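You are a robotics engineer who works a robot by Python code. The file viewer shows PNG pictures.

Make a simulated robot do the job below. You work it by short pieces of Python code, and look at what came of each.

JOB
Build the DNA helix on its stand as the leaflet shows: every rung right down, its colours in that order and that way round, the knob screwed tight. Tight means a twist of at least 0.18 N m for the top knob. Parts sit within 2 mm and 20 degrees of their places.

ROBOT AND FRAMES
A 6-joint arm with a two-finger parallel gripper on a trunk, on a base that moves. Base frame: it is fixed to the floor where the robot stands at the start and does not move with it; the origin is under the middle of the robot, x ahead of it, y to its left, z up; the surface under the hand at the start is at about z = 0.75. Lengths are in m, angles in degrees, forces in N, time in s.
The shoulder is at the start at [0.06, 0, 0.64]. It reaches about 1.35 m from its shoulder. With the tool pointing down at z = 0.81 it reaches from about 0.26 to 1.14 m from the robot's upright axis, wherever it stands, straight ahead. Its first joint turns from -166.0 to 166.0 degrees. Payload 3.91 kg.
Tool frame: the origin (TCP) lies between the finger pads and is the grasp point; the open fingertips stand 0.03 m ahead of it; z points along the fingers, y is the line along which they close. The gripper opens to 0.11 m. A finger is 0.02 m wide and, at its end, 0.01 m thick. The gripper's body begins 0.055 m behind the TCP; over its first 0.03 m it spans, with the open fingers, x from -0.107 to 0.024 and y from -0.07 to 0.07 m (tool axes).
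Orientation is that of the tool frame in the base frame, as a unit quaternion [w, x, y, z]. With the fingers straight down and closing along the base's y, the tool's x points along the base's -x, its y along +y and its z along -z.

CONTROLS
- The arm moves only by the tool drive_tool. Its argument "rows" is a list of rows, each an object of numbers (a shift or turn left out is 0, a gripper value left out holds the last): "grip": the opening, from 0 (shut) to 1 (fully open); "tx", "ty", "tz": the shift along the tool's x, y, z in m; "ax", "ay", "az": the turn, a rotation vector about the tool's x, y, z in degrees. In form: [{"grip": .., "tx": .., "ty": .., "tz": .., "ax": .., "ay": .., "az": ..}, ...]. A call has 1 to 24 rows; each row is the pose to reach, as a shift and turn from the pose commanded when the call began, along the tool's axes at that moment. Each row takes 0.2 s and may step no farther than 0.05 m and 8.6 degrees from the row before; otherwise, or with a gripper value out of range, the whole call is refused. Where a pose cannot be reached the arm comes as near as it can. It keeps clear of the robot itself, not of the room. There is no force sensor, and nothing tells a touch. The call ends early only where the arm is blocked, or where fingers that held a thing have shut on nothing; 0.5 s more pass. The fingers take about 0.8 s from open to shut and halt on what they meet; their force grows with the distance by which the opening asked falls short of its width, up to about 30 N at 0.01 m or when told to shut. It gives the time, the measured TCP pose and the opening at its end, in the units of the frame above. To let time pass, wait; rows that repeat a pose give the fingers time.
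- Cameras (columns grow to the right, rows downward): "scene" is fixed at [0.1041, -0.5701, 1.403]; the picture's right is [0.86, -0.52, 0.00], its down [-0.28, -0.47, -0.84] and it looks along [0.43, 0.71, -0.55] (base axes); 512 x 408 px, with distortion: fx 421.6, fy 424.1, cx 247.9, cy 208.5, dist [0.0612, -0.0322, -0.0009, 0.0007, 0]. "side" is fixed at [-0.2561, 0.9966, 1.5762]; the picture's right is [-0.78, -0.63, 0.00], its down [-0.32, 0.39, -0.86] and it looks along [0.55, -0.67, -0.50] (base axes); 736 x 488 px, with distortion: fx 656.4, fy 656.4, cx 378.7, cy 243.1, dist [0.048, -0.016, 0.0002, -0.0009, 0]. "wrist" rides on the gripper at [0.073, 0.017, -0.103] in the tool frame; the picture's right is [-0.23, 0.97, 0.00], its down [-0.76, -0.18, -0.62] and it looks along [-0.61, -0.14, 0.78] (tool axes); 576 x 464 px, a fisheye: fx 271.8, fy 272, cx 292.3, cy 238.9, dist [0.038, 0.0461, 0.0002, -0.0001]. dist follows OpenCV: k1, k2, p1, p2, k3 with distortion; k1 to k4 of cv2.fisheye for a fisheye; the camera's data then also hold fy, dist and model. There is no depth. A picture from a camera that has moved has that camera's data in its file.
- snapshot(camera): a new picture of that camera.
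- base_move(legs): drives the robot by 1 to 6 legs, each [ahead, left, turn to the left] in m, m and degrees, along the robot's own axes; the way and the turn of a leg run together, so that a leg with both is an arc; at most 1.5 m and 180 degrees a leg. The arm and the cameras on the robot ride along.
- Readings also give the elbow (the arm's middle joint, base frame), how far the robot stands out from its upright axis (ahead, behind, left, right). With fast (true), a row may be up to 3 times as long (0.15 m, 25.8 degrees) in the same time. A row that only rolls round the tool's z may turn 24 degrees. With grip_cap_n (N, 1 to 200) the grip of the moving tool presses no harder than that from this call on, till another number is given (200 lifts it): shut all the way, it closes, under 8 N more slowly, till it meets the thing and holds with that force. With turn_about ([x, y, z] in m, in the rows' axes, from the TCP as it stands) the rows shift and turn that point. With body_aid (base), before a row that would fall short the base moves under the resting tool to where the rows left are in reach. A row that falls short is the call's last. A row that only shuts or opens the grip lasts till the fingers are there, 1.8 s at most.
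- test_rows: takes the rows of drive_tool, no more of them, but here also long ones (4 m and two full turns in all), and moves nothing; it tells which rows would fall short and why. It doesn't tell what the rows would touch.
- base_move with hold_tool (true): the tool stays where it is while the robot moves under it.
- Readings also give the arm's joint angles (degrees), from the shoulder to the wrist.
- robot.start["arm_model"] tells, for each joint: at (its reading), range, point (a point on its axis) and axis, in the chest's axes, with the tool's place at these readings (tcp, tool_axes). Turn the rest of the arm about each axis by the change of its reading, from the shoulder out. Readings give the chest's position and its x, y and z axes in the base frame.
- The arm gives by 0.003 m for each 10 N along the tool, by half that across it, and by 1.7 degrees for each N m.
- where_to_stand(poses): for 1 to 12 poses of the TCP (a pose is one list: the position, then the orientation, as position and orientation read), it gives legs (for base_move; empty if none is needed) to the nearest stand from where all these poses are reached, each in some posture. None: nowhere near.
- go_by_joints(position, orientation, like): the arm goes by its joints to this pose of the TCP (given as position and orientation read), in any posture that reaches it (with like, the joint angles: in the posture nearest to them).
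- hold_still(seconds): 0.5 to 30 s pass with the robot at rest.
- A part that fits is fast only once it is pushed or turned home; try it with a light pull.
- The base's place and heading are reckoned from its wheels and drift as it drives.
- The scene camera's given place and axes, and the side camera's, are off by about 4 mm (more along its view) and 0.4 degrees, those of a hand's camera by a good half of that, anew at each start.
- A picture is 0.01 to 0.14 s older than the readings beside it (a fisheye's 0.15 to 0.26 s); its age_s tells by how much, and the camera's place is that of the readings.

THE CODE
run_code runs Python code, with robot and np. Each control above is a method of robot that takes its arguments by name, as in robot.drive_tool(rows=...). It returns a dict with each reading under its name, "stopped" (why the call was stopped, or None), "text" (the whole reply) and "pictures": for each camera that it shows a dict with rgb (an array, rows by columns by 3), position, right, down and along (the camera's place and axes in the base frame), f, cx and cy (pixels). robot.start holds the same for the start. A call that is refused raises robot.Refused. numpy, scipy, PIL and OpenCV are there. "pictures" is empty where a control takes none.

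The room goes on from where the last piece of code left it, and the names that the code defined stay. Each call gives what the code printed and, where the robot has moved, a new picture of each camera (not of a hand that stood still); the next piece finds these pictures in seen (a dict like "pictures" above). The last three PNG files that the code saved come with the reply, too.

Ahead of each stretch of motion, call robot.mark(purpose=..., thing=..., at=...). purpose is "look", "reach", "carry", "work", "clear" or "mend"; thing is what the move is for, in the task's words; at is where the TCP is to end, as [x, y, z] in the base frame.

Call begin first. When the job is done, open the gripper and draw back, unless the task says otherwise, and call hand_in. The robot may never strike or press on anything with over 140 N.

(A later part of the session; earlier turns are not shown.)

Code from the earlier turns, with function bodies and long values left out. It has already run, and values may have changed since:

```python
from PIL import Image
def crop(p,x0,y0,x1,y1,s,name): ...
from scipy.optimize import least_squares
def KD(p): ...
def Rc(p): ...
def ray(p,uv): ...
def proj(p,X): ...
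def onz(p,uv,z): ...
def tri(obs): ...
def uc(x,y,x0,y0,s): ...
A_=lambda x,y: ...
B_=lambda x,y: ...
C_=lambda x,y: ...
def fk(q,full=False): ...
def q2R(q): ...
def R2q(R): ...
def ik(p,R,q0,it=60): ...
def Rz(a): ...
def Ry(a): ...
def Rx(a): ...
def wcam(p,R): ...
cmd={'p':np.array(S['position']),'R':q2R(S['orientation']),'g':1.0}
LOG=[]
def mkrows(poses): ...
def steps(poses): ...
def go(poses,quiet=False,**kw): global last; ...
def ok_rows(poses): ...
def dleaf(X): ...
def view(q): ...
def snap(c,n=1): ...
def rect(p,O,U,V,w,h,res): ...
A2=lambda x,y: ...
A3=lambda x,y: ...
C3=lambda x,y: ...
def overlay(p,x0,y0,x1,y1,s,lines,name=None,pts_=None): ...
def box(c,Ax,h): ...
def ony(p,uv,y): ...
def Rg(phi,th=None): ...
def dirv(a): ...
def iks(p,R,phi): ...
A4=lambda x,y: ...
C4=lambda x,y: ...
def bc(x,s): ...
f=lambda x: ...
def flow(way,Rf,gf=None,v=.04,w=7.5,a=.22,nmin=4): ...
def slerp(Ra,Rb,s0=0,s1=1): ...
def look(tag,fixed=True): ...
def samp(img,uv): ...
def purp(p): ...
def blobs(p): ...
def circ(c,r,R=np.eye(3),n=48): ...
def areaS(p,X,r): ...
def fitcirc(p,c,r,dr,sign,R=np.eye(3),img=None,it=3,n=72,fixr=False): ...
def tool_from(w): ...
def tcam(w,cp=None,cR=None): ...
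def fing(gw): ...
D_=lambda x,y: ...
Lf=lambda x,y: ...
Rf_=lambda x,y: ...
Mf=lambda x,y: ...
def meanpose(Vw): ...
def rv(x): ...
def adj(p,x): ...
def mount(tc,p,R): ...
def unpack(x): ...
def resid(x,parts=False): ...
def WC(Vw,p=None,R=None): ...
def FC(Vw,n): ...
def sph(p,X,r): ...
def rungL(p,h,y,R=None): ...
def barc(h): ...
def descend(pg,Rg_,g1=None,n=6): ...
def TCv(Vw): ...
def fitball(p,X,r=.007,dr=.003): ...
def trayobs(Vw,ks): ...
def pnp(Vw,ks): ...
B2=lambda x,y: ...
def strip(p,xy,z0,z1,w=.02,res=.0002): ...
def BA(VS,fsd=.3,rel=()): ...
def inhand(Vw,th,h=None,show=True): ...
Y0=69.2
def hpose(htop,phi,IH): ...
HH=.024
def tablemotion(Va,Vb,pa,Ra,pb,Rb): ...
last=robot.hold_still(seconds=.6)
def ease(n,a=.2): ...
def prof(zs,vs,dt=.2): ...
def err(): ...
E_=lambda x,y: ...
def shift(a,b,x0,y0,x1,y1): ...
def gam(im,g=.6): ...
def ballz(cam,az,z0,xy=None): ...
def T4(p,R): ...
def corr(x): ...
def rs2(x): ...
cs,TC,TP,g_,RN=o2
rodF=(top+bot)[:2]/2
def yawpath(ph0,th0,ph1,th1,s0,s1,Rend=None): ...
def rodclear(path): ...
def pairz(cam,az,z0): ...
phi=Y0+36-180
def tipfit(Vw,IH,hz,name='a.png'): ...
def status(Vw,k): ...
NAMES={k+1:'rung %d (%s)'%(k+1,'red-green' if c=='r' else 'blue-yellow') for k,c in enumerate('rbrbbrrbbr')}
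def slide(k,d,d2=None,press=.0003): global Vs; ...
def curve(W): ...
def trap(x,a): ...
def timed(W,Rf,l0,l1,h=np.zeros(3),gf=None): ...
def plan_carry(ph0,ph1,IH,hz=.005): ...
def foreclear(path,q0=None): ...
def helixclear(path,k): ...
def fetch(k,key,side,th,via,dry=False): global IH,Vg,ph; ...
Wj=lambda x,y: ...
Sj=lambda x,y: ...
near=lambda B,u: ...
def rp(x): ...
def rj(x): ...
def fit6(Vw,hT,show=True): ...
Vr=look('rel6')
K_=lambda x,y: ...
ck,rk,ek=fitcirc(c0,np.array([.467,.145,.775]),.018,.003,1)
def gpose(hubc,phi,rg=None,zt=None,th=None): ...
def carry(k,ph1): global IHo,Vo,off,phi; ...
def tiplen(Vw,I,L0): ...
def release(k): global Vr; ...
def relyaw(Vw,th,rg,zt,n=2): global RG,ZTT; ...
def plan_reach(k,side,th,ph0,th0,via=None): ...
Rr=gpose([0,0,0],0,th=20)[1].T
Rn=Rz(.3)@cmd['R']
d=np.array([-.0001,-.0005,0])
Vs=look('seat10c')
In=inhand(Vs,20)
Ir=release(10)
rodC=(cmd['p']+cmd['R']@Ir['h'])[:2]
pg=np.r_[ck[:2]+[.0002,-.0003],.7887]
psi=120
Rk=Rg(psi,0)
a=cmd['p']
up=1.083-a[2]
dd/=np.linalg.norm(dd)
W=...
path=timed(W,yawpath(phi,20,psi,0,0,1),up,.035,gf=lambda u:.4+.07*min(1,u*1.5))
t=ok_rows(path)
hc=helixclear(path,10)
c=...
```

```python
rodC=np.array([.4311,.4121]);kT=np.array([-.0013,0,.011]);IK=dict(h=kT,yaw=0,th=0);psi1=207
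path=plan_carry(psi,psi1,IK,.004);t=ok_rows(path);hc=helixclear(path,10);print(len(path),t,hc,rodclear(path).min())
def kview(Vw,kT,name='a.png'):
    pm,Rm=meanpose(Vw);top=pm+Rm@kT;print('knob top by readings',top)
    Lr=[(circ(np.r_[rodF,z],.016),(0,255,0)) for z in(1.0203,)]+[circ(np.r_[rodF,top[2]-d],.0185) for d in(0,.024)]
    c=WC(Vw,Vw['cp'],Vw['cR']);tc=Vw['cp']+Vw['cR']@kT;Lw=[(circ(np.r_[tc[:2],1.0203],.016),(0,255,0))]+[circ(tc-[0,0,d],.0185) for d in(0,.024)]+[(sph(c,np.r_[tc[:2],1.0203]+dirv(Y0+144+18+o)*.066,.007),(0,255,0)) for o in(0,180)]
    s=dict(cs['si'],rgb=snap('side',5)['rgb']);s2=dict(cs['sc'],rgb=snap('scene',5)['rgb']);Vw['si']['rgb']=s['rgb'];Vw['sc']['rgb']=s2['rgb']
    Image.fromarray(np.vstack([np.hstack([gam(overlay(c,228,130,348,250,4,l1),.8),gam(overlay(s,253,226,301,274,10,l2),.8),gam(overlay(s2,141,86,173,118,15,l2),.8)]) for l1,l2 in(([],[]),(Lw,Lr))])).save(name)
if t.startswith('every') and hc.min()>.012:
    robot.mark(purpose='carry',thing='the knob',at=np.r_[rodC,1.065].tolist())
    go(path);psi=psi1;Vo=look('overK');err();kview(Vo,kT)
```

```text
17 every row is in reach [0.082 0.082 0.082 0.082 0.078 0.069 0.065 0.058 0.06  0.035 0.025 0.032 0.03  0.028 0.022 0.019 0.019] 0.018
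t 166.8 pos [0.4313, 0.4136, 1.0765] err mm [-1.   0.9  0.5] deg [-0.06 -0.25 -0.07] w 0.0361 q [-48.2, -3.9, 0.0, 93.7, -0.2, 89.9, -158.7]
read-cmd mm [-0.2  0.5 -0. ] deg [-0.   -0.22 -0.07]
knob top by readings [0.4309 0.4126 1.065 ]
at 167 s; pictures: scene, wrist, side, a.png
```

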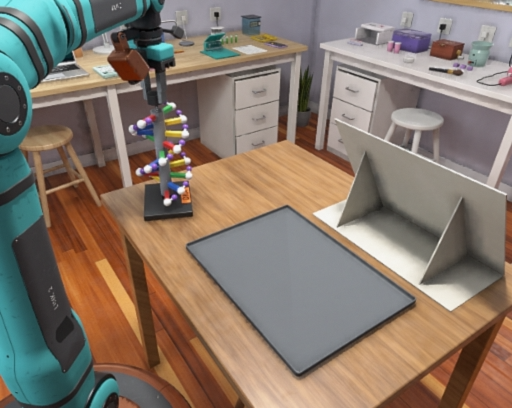

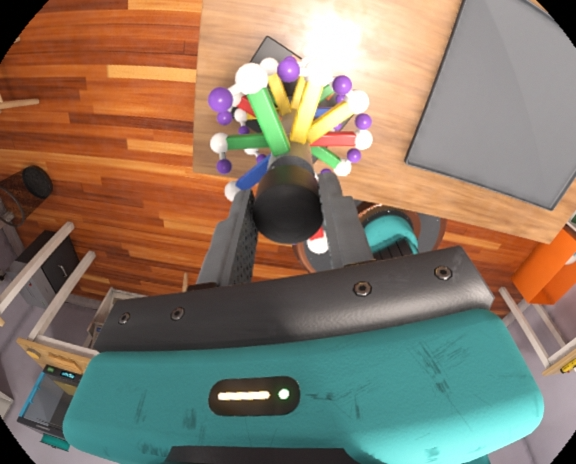

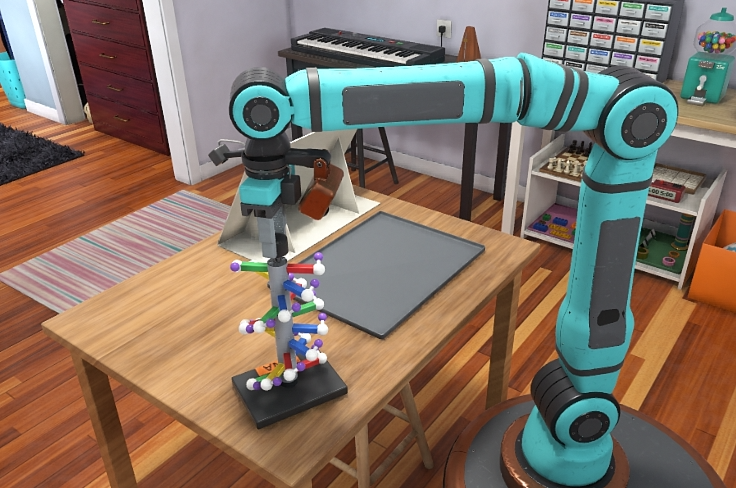

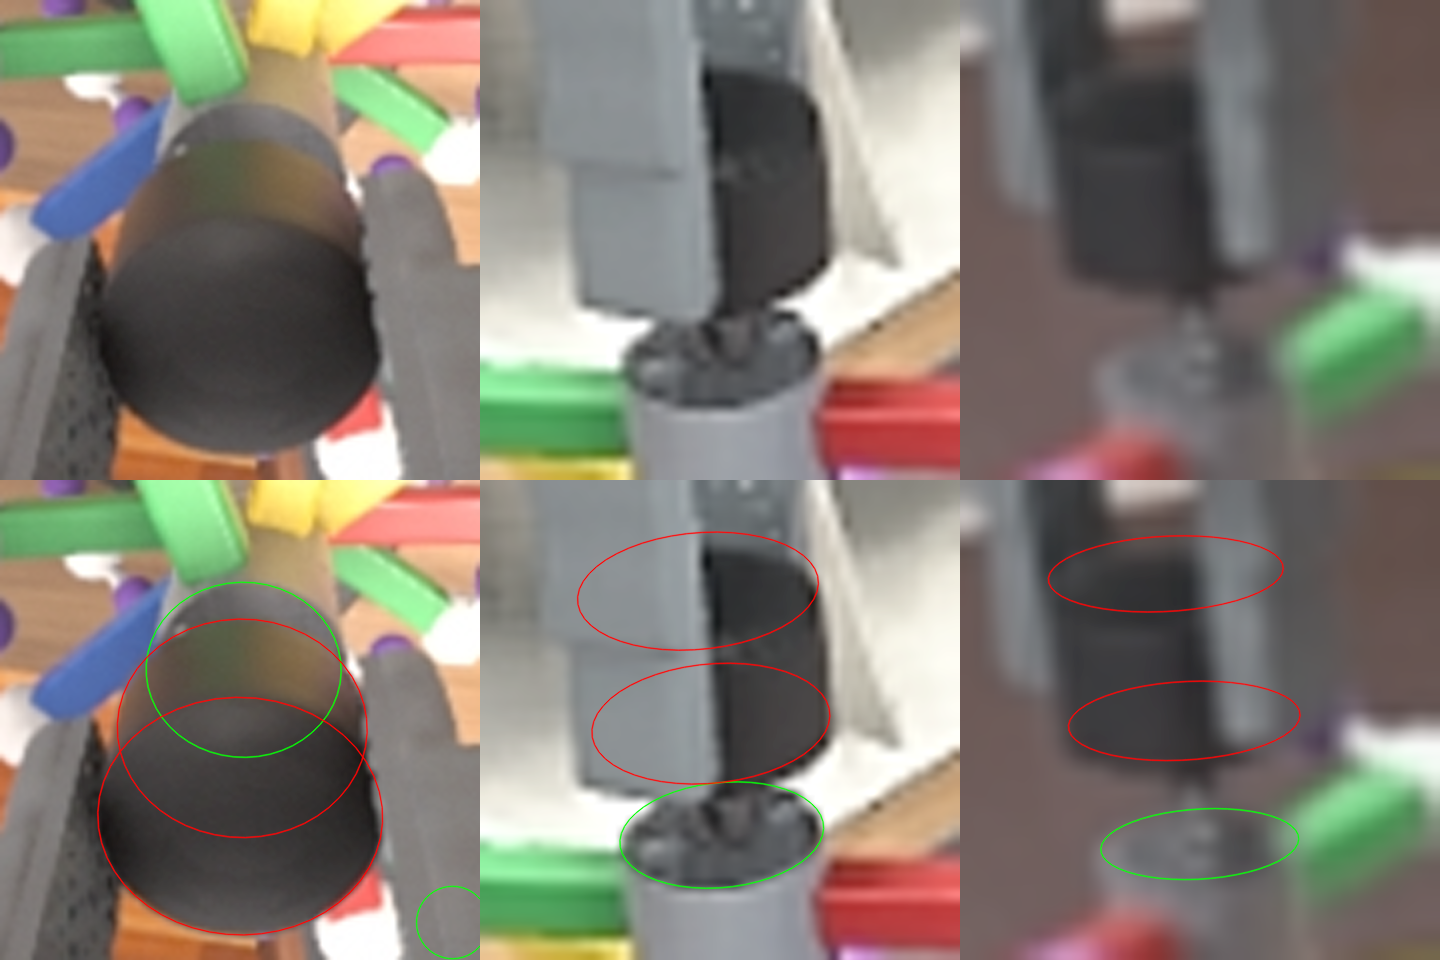

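```python
def helixpose(Vw,show=True):
    """tool pose from the helix's purple balls, as offset from the commanded pose"""
    p,R=Vw['cp'],Vw['cR'];c=WC(Vw,p,R);B=blobs(c);X=[];U=[]
    for j in range(10):
        for o in(0,180):
            x=np.r_[rodC,.8043+HH*j]+dirv(Y0-.2+36*j+18+o)*.066;u=proj(c,x);d=np.linalg.norm(B[:,:2]-u,axis=1);i=d.argmin();ar=B[i,2]/areaS(c,x,.007)
            if d[i]<7 and .97<ar<1.35:X.append(x);U.append(B[i,:2])
    X=np.array(X);U=np.array(U)
    f=lambda x:np.r_[((proj(mount(TC,p+x[:3]/1e3,rv(x[3:])@R),X)-U)/.5).ravel(),x/[1,1,4,.2,.2,3]]
    o=least_squares(f,np.zeros(6),loss='soft_l1')
    if show:print('from helix: n',len(X),'tool-cmd',o.x.round(2))
    return o.x
helixpose(Vo)
s=FC(Vo,'si');s2=FC(Vo,'sc');L=[cmd['p']+np.r_[rodF-rodC,0]+l@cmd['R'].T for l in fing(.037)]
Image.fromarray(np.hstack([overlay(s,253,216,301,274,12,L),overlay(s2,138,78,176,118,18,L)[:696]])).save('b.png')
a=cmd['p']+dirv(40)*.0003
go([(a-[0,0,z],cmd['R']) for z in(.001,.003,.005,.0059,.006)])
Vk1=look('K1');err();helixpose(Vk1);kview(Vk1,kT)
print('hand moved px',shift(Vo['si'],Vk1['si'],238,170,300,215),'want',proj(s,Vk1['cp']+[0,0,.08])-proj(s,Vo['cp']+[0,0,.08]),'knob in hand',shift(Vo['w'],Vk1['w'],262,215,315,246))
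```

```text
from helix: n 4 tool-cmd [-0.58  0.53 -1.89  0.1  -0.01  0.43]
t 168.0 pos [0.4311, 0.4128, 1.0696] err mm [-1.4 -0.1 -0.4] deg [-0.06 -0.25 -0.07] w 0.0361 q [-48.2, -4.0, 0.0, 94.4, -0.2, 89.3, -158.7]
read-cmd mm [-0.5 -0.2  0.3] deg [-0.01 -0.23 -0.06]
from helix: n 4 tool-cmd [-0.74 -0.39 -0.77  0.03 -0.02  0.26]
knob top by readings [0.4309 0.4121 1.0593]
hand moved px (0.971, array([0.79, 3.23], dtype=float32)) want [0.1603 3.6724] knob in hand (0.914, array([0.63, 0.1 ], dtype=float32))
at 168 s; pictures: scene, wrist, side, b.png, a.png
```

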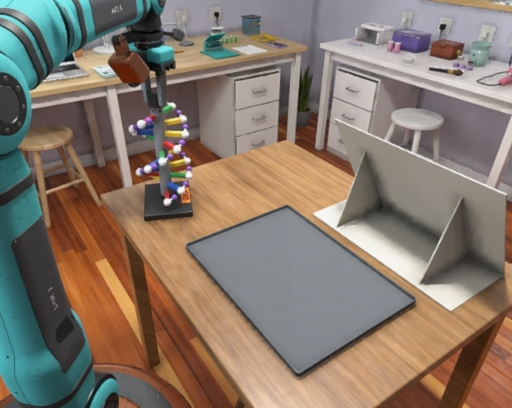

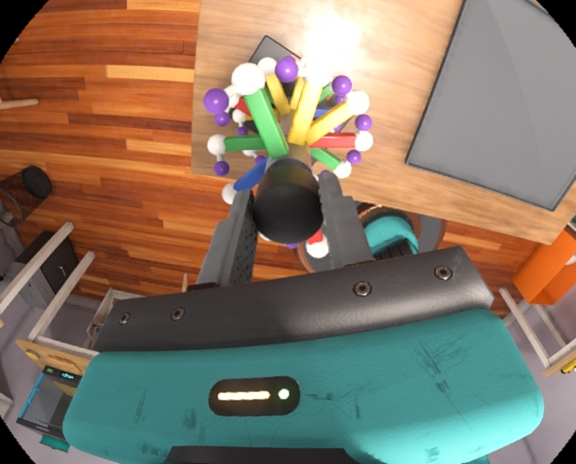

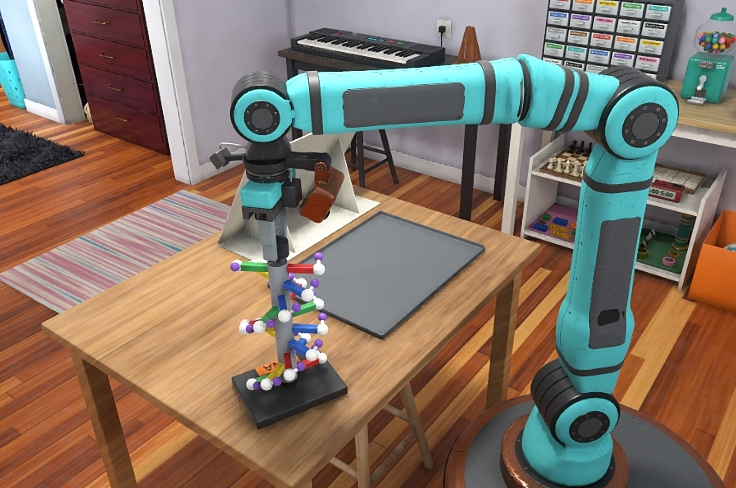

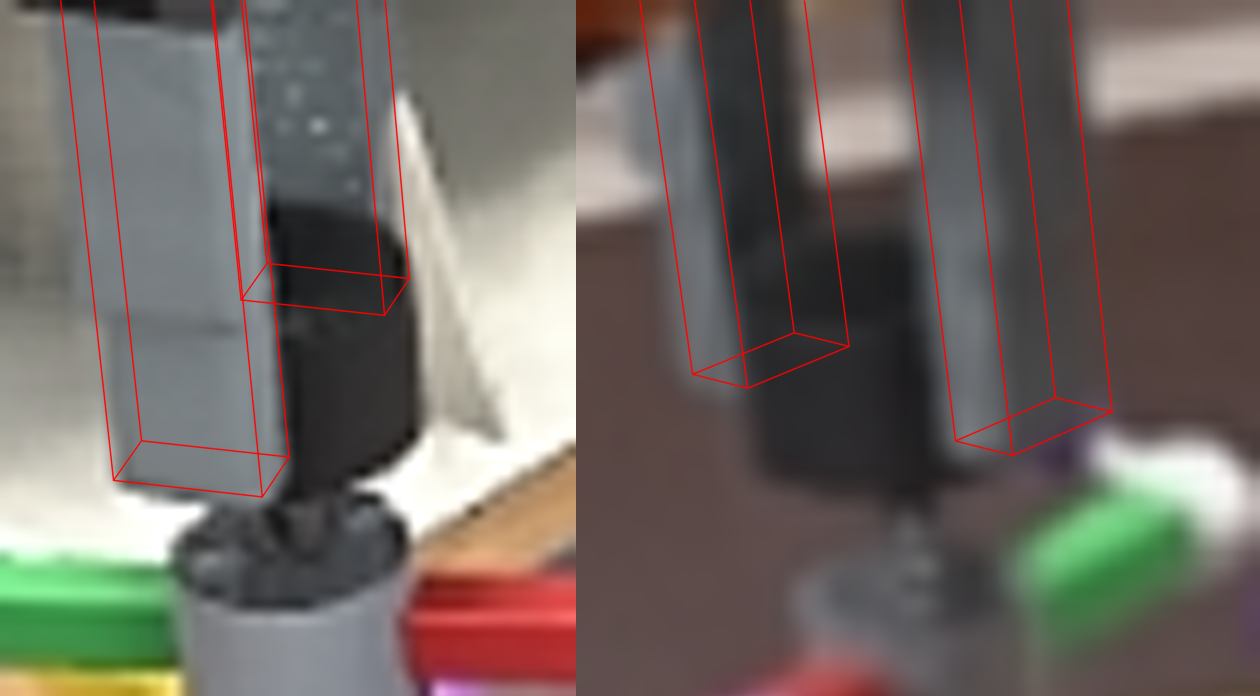

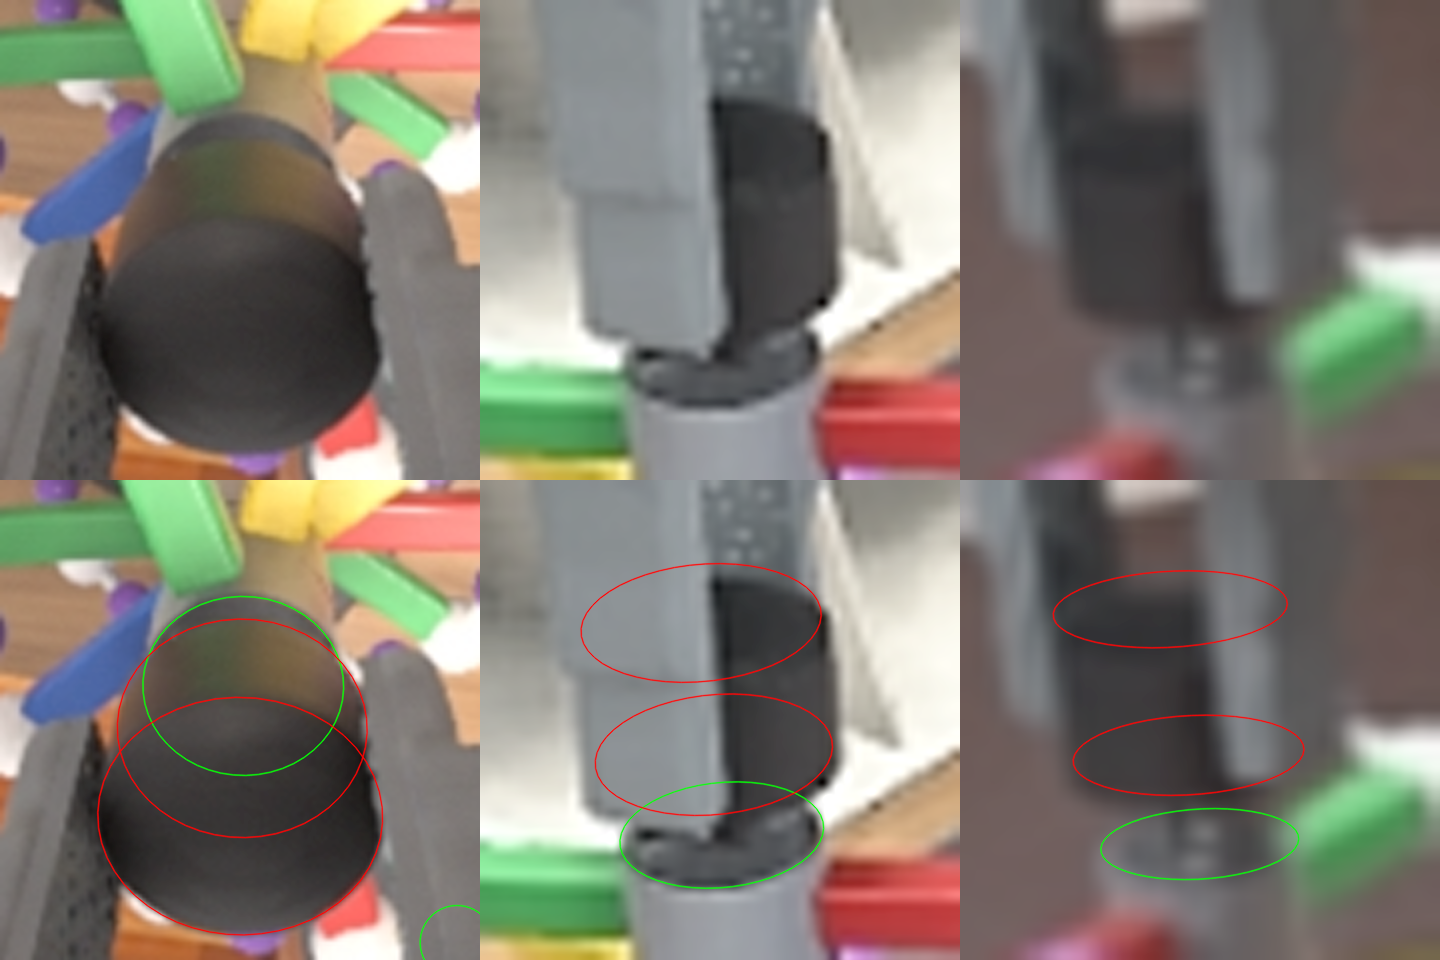

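```python
kT=np.array([-.0019,0,.012])
def handmove(Va_,Vb_):
    s=FC(Va_,'si');print('hand moved px',shift(Va_['si'],Vb_['si'],235,75,290,135),'want',proj(s,Vb_['cp']+[0,0,.2])-proj(s,Va_['cp']+[0,0,.2]))
a=cmd['p']+dirv(48)*.0009
go([(a-[0,0,z],cmd['R']) for z in(.0003,.0017,.0032,.0039,.004)])
Vk2=look('K2');err();helixpose(Vk2);kview(Vk2,kT);handmove(Vo,Vk1);handmove(Vk1,Vk2)
```

```text
t 169.2 pos [0.4325, 0.4131, 1.0644] err mm [-0.6 -0.5 -1.6] deg [-0.06 -0.25 -0.07] w 0.0361 q [-48.1, -3.9, 0.0, 94.7, -0.2, 88.9, -158.8]
read-cmd mm [ 0.1 -0.4 -1.1] deg [-0.03 -0.21 -0.06]
from helix: n 4 tool-cmd [-0.47 -0.56 -0.23  0.02 -0.05  0.38]
knob top by readings [0.4316 0.4123 1.0529]
hand moved px (0.984, array([0.95, 3.85], dtype=float32)) want [0.2061 4.1944]
hand moved px (0.981, array([-0.89,  2.98], dtype=float32)) want [-0.374   2.8128]
at 169 s; pictures: scene, wrist, side, a.png
```

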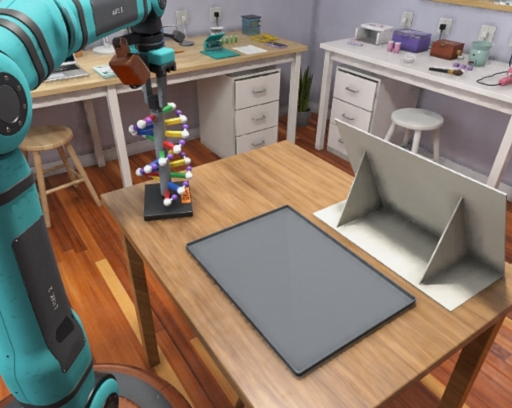

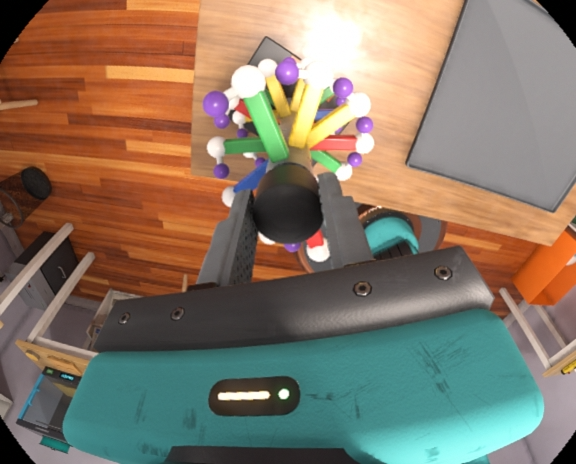

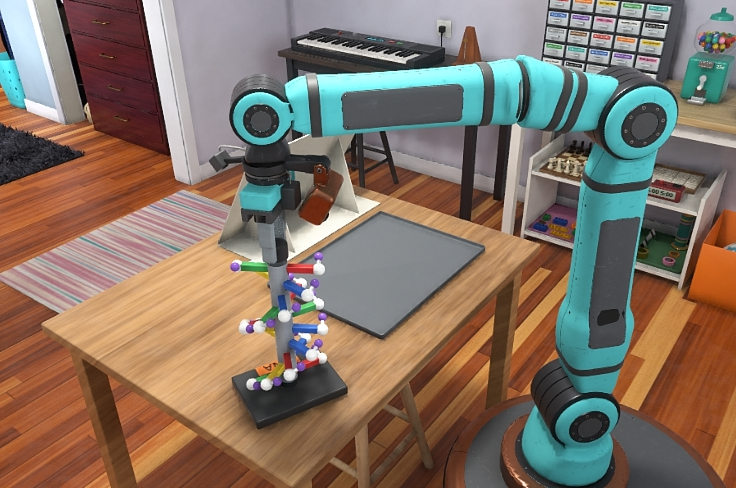

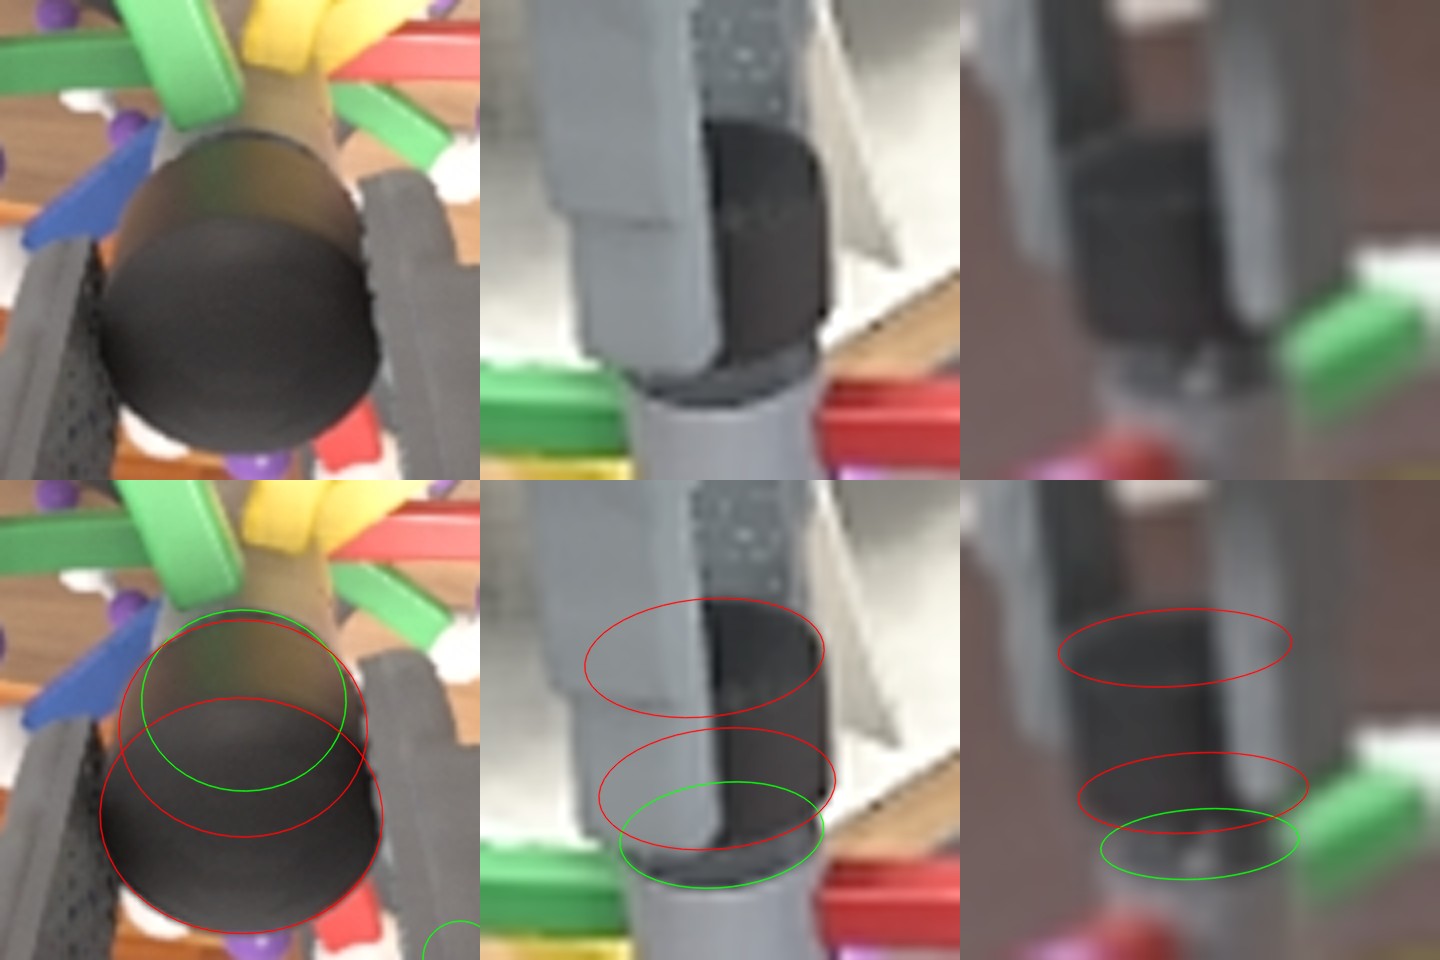

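```python
a=cmd['p'].copy()
go([(a-[0,0,z],cmd['R']) for z in(.0007,.002,.003,.0034,.0035)])
Vk3=look('K3');err();helixpose(Vk3);kview(Vk3,kT);handmove(Vk2,Vk3)
def knobfit(Vw):
    c=TCv(Vw);img=c['rgb'].astype(float).max(2);ang=np.radians(np.arange(140,221,4));rr=np.linspace(.014,.023,91);o=[]
    for t in ang:
        I=samp(img,proj(c,kT+np.outer(rr,[np.cos(t),np.sin(t),0])));G=np.gradient(np.log(I+5));W=np.clip(G-.6*G.max(),0,None);o.append(W@rr/W.sum())
    return round(float(np.median(o))*1e3,2)
print('knob far edge in hand',[knobfit(v) for v in(Vo,Vk1,Vk2,Vk3)])
```

```text
t 170.3 pos [0.4331, 0.4138, 1.0626] err mm [0.  0.2 0.1] deg [-0.   -0.47 -0.18] w 0.0361 q [-48.2, -3.9, 0.0, 95.1, -0.4, 88.5, -158.7]
read-cmd mm [ 0.3 -0.3  0.4] deg [-0.05 -0.42 -0.09]
from helix: n 4 tool-cmd [-0.26 -0.81 -0.33  0.01 -0.06  0.42]
knob top by readings [0.4318 0.4124 1.0509]
hand moved px (0.971, array([0.49, 2.45], dtype=float32)) want [0.2455 2.4217]
knob far edge in hand [18.61, 18.65, 18.61, 18.56]
at 170 s; pictures: scene, wrist, side, a.png
```

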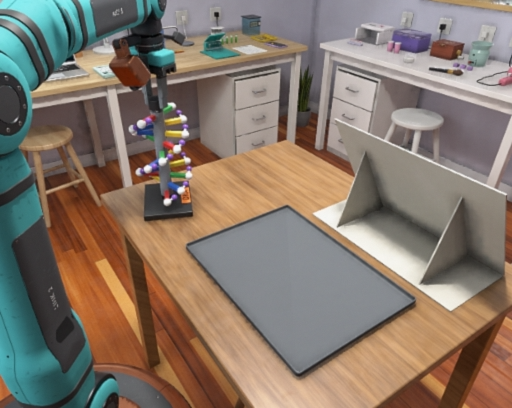

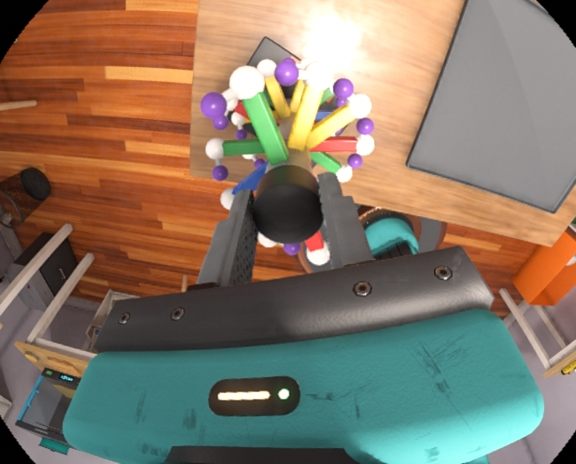

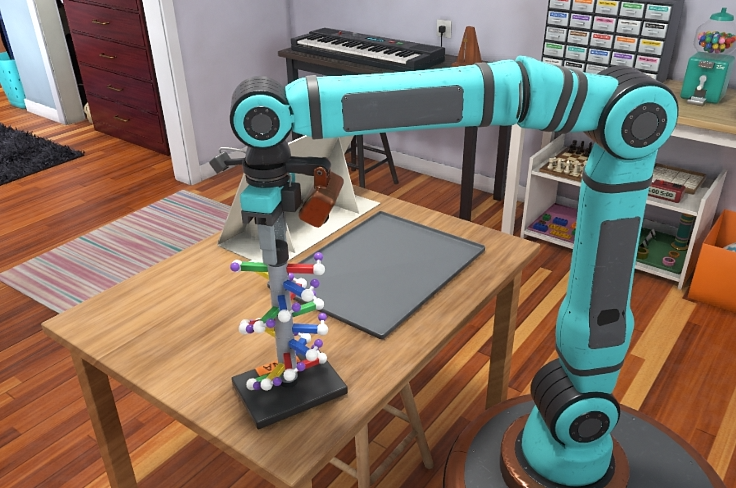

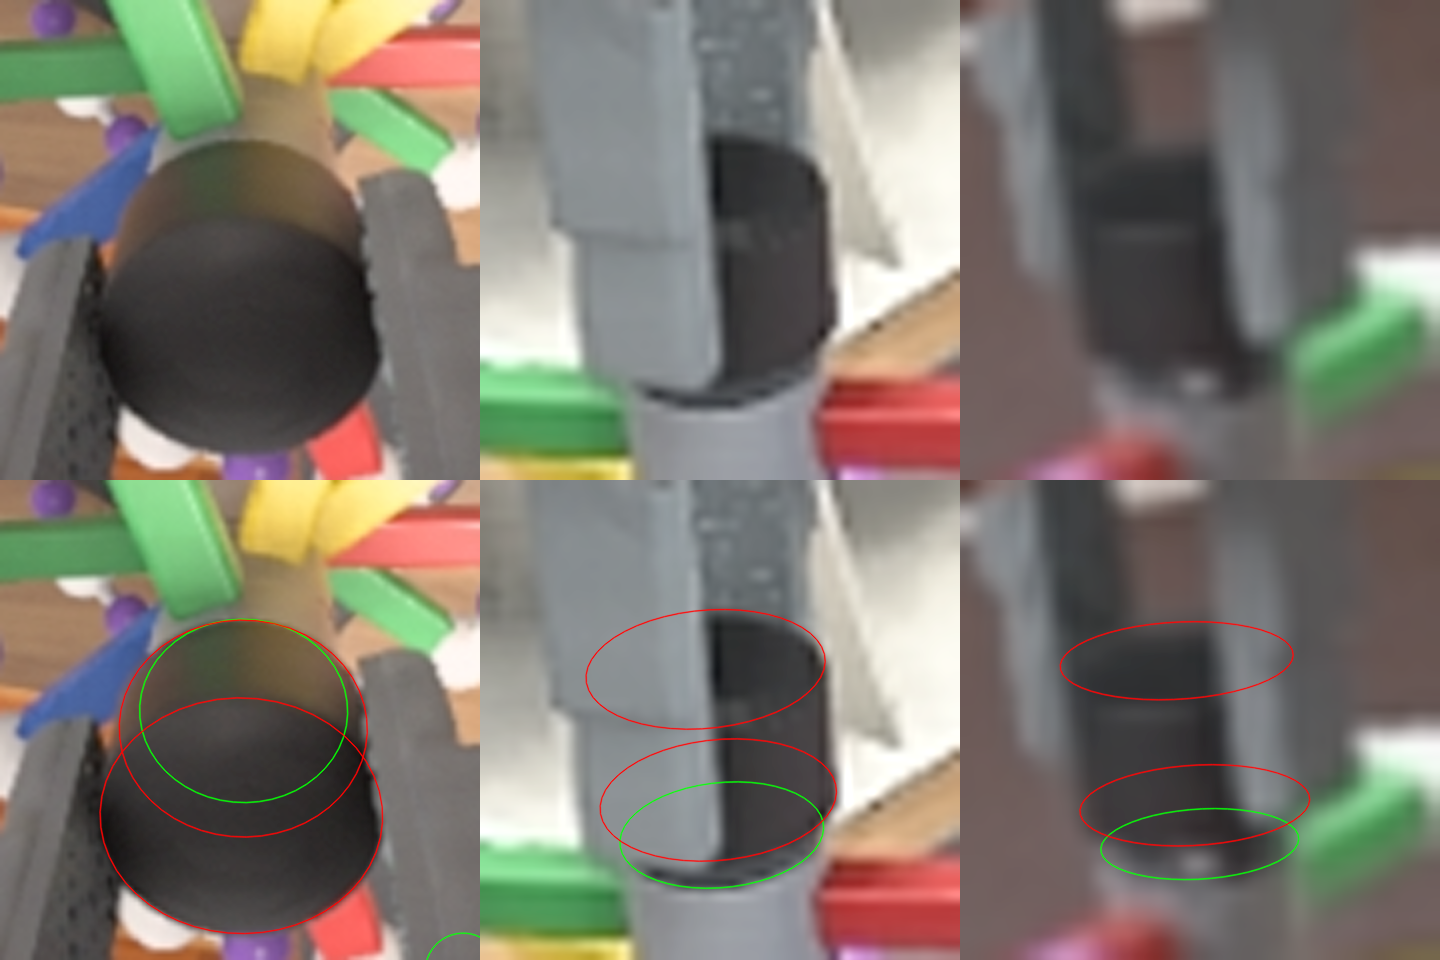

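```python
a=cmd['p'].copy()
go([(a-[0,0,z],cmd['R']) for z in(.0006,.0016,.0023,.0025)])
Vk4=look('K4');err();helixpose(Vk4);kview(Vk4,kT);handmove(Vk3,Vk4);print(knobfit(Vk4))
for v in(Vk1,Vk2,Vk3,Vk4):
    B=blobs(v['w']);print(v['cp'][2].round(4),near(B,[212,104]).round(2),near(B,[286,72]).round(2),near(B,[365,126]).round(2))
```

```text
t 171.1 pos [0.4336, 0.4127, 1.0617] err mm [ 0.5 -0.9  1.7] deg [-0.03 -0.36 -0.18] w 0.036 q [-48.1, -3.9, 0.0, 95.2, -0.3, 88.5, -158.8]
read-cmd mm [ 0.8 -1.1  1.9] deg [-0.07 -0.31 -0.1 ]
from helix: n 4 tool-cmd [-0.2  -0.97  0.24  0.01 -0.06  0.42]
knob top by readings [0.4322 0.4116 1.0499]
hand moved px (0.984, array([-0.11,  0.63], dtype=float32)) want [0.1747 1.7238]
18.63
1.07 [217.14 105.26] [286.55  68.98] [363.36 122.51]
1.066 [216.66 107.89] [287.12  70.98] [364.38 124.86]
1.0625 [214.68 109.28] [286.55  71.73] [365.02 126.31]
1.06 [213.53 110.26] [286.2   72.05] [365.33 126.97]
at 171 s; pictures: scene, wrist, side, a.png
```

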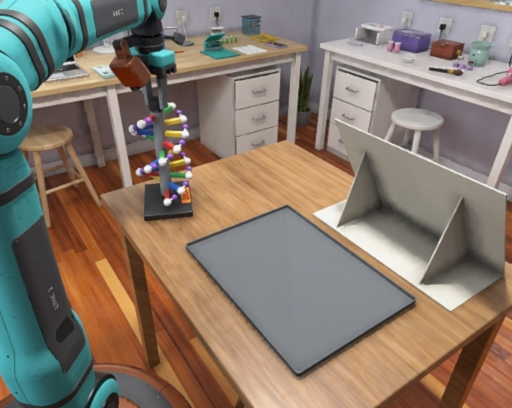

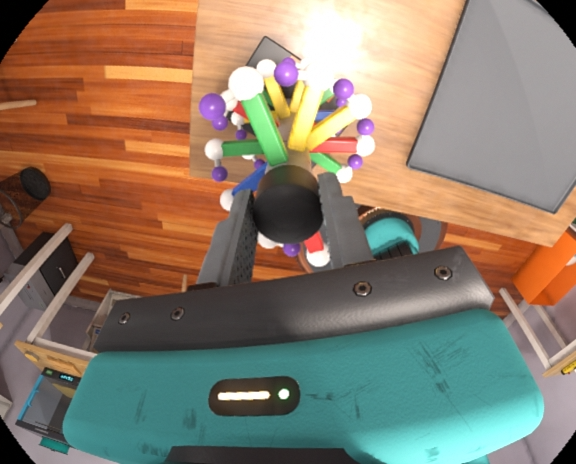

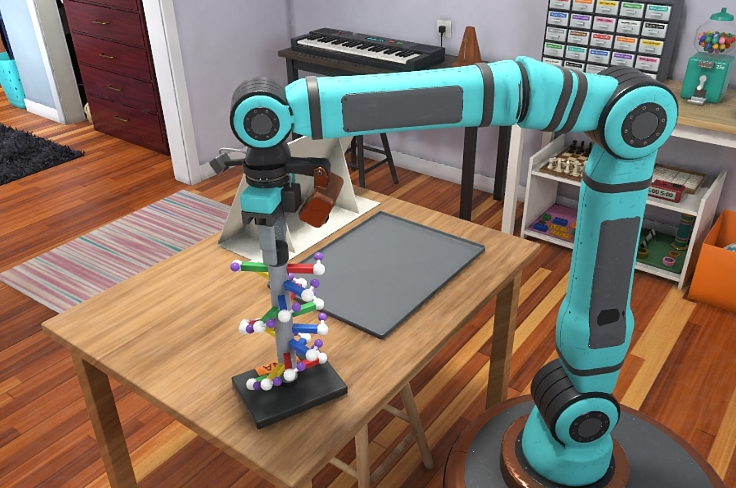

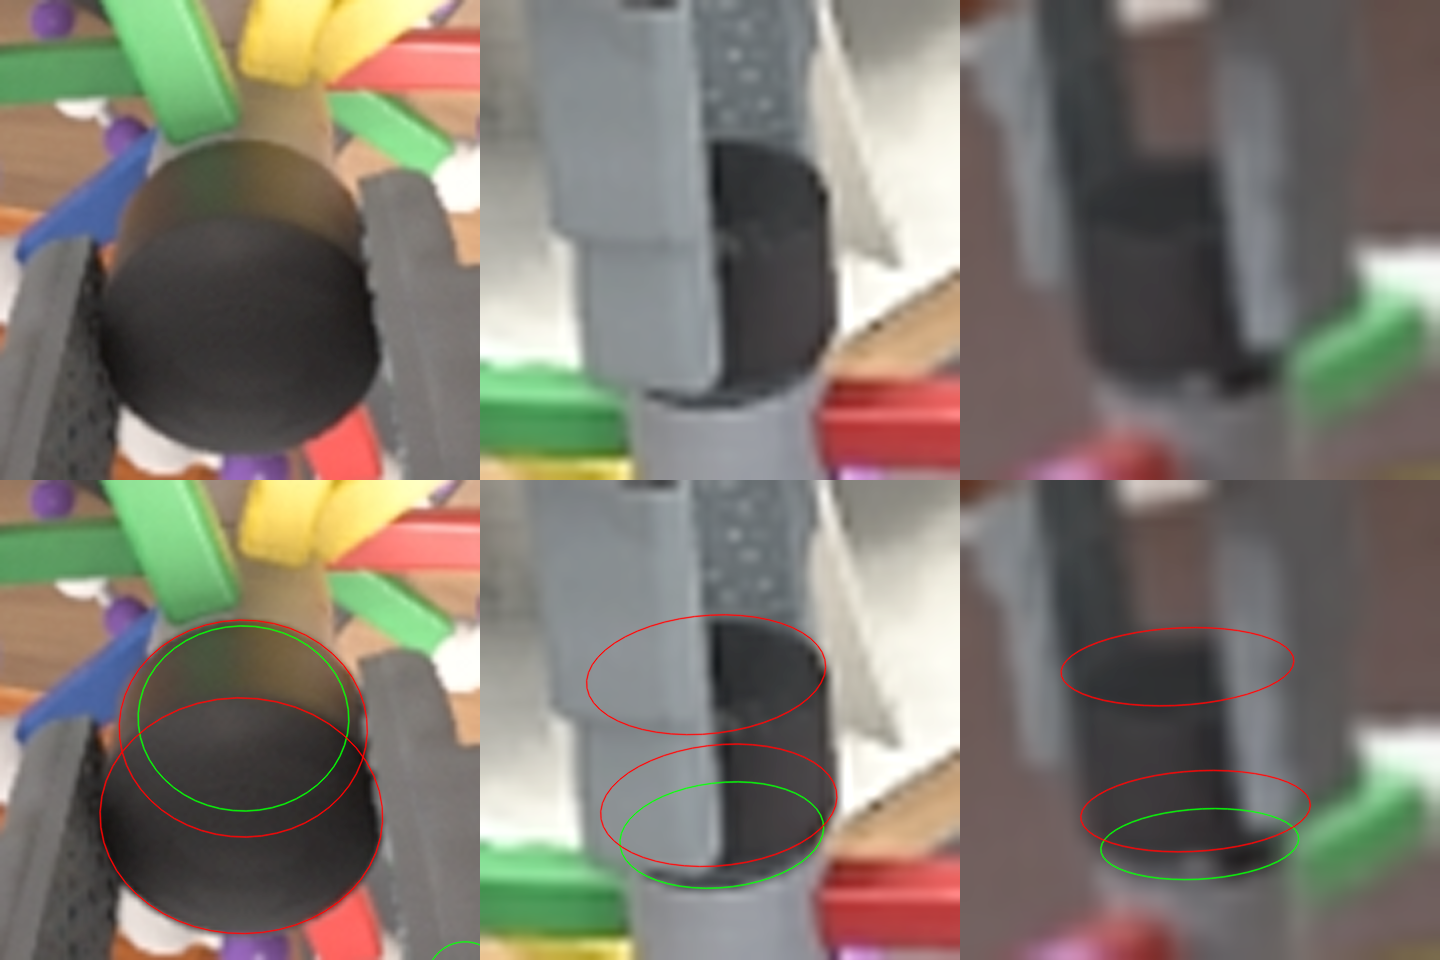

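```python
def roll(deg,dz=0,ecc=None,grip=None,cap=None,pre=None,post=None,step=23.5):
    global last,psi
    n=2
    while np.abs(np.diff(np.r_[0,ease(n,.12)])).max()*abs(deg)>step:n+=1
    U=ease(n,.12);rows=[dict(az=float(deg*u),**({'tz':float(dz*u)} if dz else {})) for u in U]
    if grip is not None:
        for r in rows:r['grip']=grip
    if pre is not None:rows=[dict(grip=pre)]+rows
    if post is not None:rows=rows+[dict(rows[-1],grip=post)]
    kw={}
    if ecc is not None:kw['turn_about']=[float(x) for x in ecc]
    if cap is not None:kw['grip_cap_n']=cap
    r=robot.drive_tool(rows=rows,**kw);last=r;LOG.append(r)
    if r['stopped']:
        print('STOPPED',r['text']);cmd['p']=np.array(r['position']);cmd['R']=q2R(r['orientation']);return r
    e=np.zeros(3) if ecc is None else np.array(ecc);c=cmd['p']+cmd['R']@(e+[0,0,dz]);cmd['R']=cmd['R']@Rz(deg);cmd['p']=c-cmd['R']@e;psi-=deg
    print('t',r['time'],'pos',r['position'],'w',r['gripper_width'],'q',r['joint angles']);return r
def standcheck(Vw):
    s=FC(Vw,'si');print('rung10',pairz(s,Y0+144,1.0203),'rung6',pairz(s,Y0,.925),'foot',shift(Vk4['si'],Vw['si'],228,372,355,435))
t=ok_rows([(cmd['p'],cmd['R']@Rz(d)) for d in np.arange(20,318,20).tolist()+[317]]);print(t)
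robot.mark(purpose='work',thing='the knob',at=(cmd['p']-[0,0,.0013]).tolist())
try:
    roll(317,.0013,ecc=[kT[0],0,0],cap=4.5)
    Vt1=look('T1');err();helixpose(Vt1);kview(Vt1,kT);print(knobfit(Vt1));standcheck(Vt1)
except robot.Refused as e:print('refused',e)
```

```text
would fall short: row 10, 11, 12, 13, 14, 15, 16 (row 10: joint 6 at its end (1 is at the shoulder); short by 0.002 m and 146.0 degrees; another posture of the arm reaches the last pose; with body_aid the robot looks for a place from which the rows are in reach)
t 174.8 pos [0.4329, 0.4127, 1.0608] w 0.0371 q [-48.2, -3.9, 0.0, 95.3, -0.2, 88.5, 158.0]
read-cmd mm [-0.  -0.9  1.8] deg [-0.13 -0.19  0.21]
from helix: n 7 tool-cmd [ 0.43 -1.32  0.72  0.15  0.14  2.53]
knob top by readings [0.4314 0.4117 1.0485]
18.52
rung10 (array([214.3624,   1.0201,   0.0005]), array([ 0., -0., -0.,  0.])) rung6 (array([66.4427,  0.9253,  0.0021]), array([ 0.6, -1. , -0.7,  1. ])) foot (0.979, array([0.1 , 0.04], dtype=float32))
at 175 s; pictures: scene, wrist, side, a.png
```

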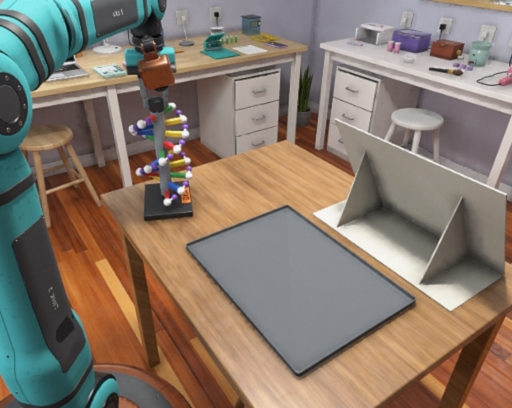

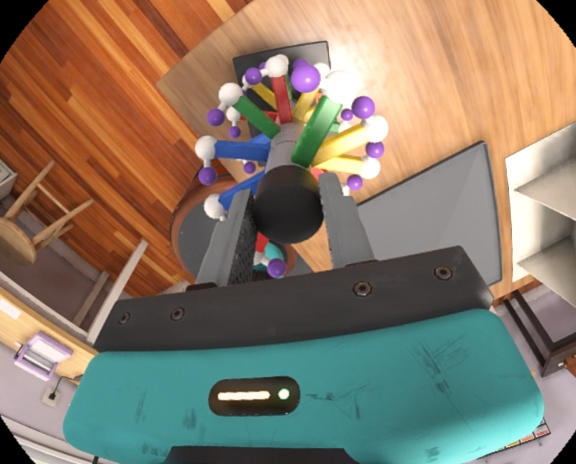

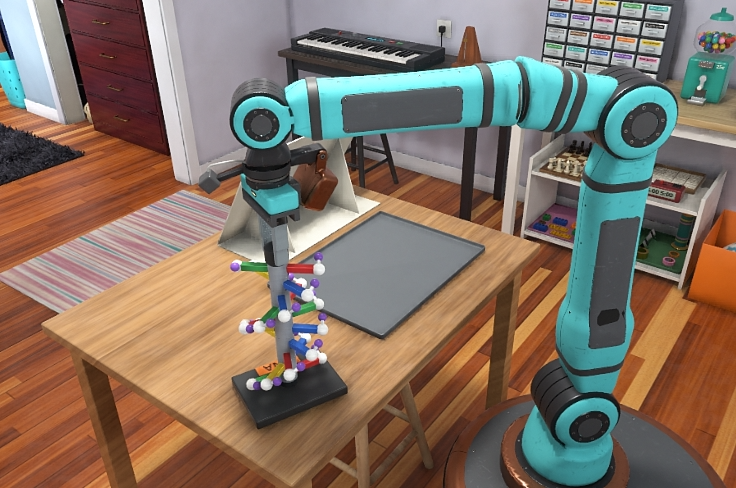

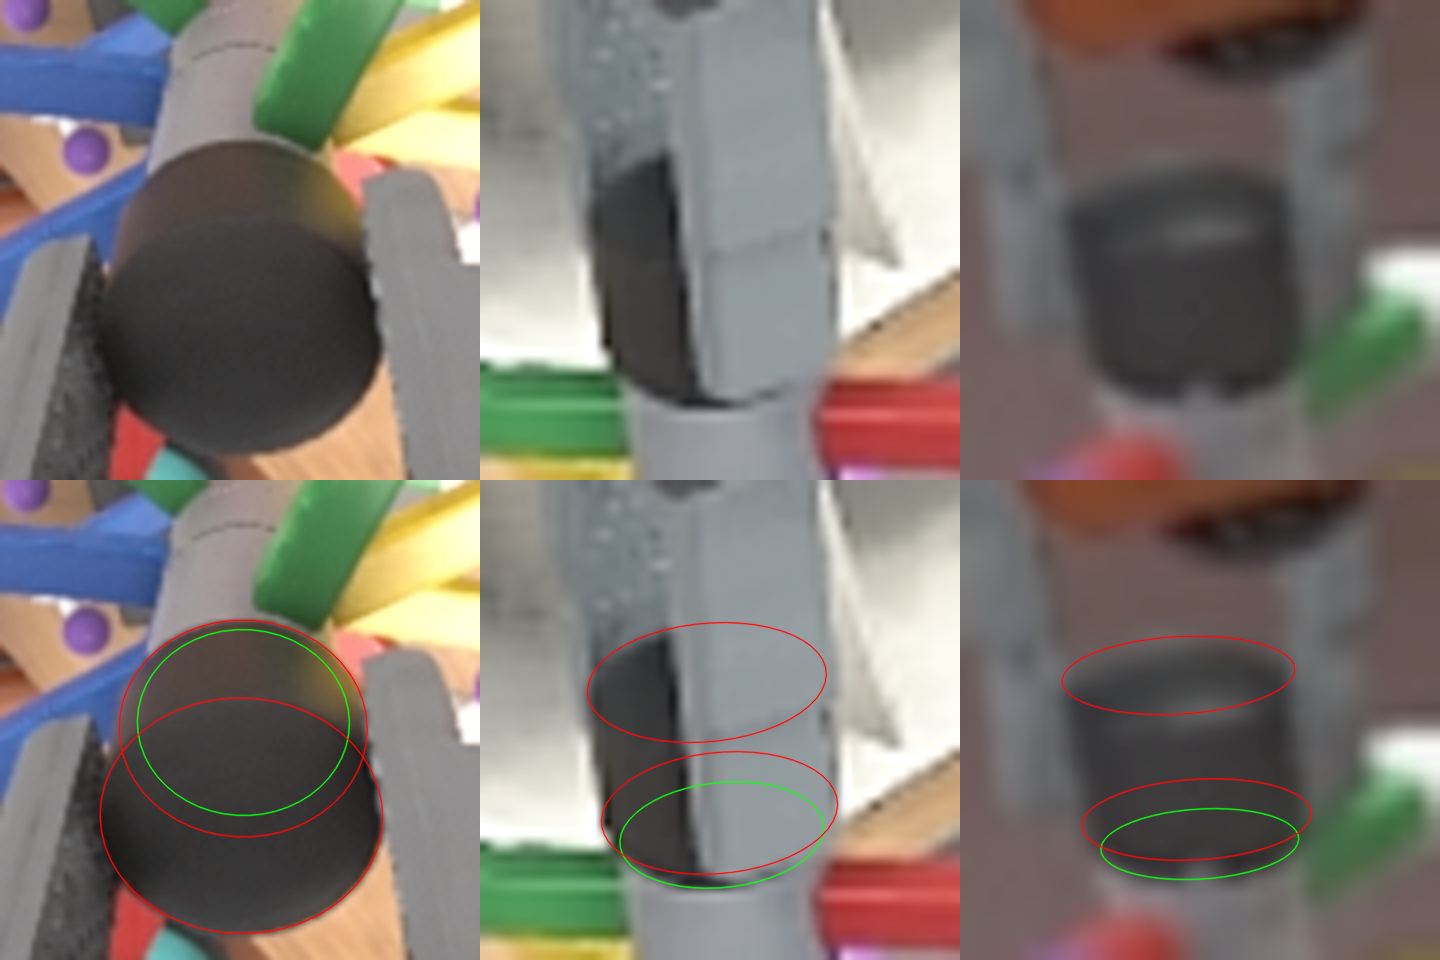

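```python
import inspect
V=look('t1b');kview(V,kT);print(knobfit(V));standcheck(V);err()
Image.fromarray(V['w']['rgb']).resize((1152,928)).save('b.png');Image.fromarray(V['si']['rgb']).resize((1472,976)).save('c.png')
print(last['text'])
```

```text
knob top by readings [0.4314 0.4117 1.0485]
18.56
rung10 (array([214.4107,   1.0201,   0.0005]), array([ 0., -0., -0.,  0.])) rung6 (array([66.4704,  0.9253,  0.0021]), array([ 0.6, -1. , -0.7,  1. ])) foot (0.979, array([0.1 , 0.04], dtype=float32))
read-cmd mm [-0.  -0.9  1.8] deg [-0.13 -0.19  0.21]
time: 174.8
position: [0.4329, 0.4127, 1.0608]
orientation: [0.002, 0.818, 0.575, 0.001]
gripper_width: 0.0371
joint angles: [-48.2, -3.9, 0.0, 95.3, -0.2, 88.5, 158.0]
elbow: [0.0656, 0.0034, 1.2355]
joints allow a turn about the tool's z of: [10.0, -330.0]
robot x, y, heading: [0.0013, 0.0002, 0.1]
stands out: [0.497, 0.305, 0.504, 0.305]
chest position: [0.0605, -0.0005, 0.6394]
chest axes: [[1.0, 0.0, -0.0021], [0.0, 1.0, -0.0008], [0.0021, 0.0008, 1.0]]
at 175 s; pictures: a.png, b.png, c.png
```

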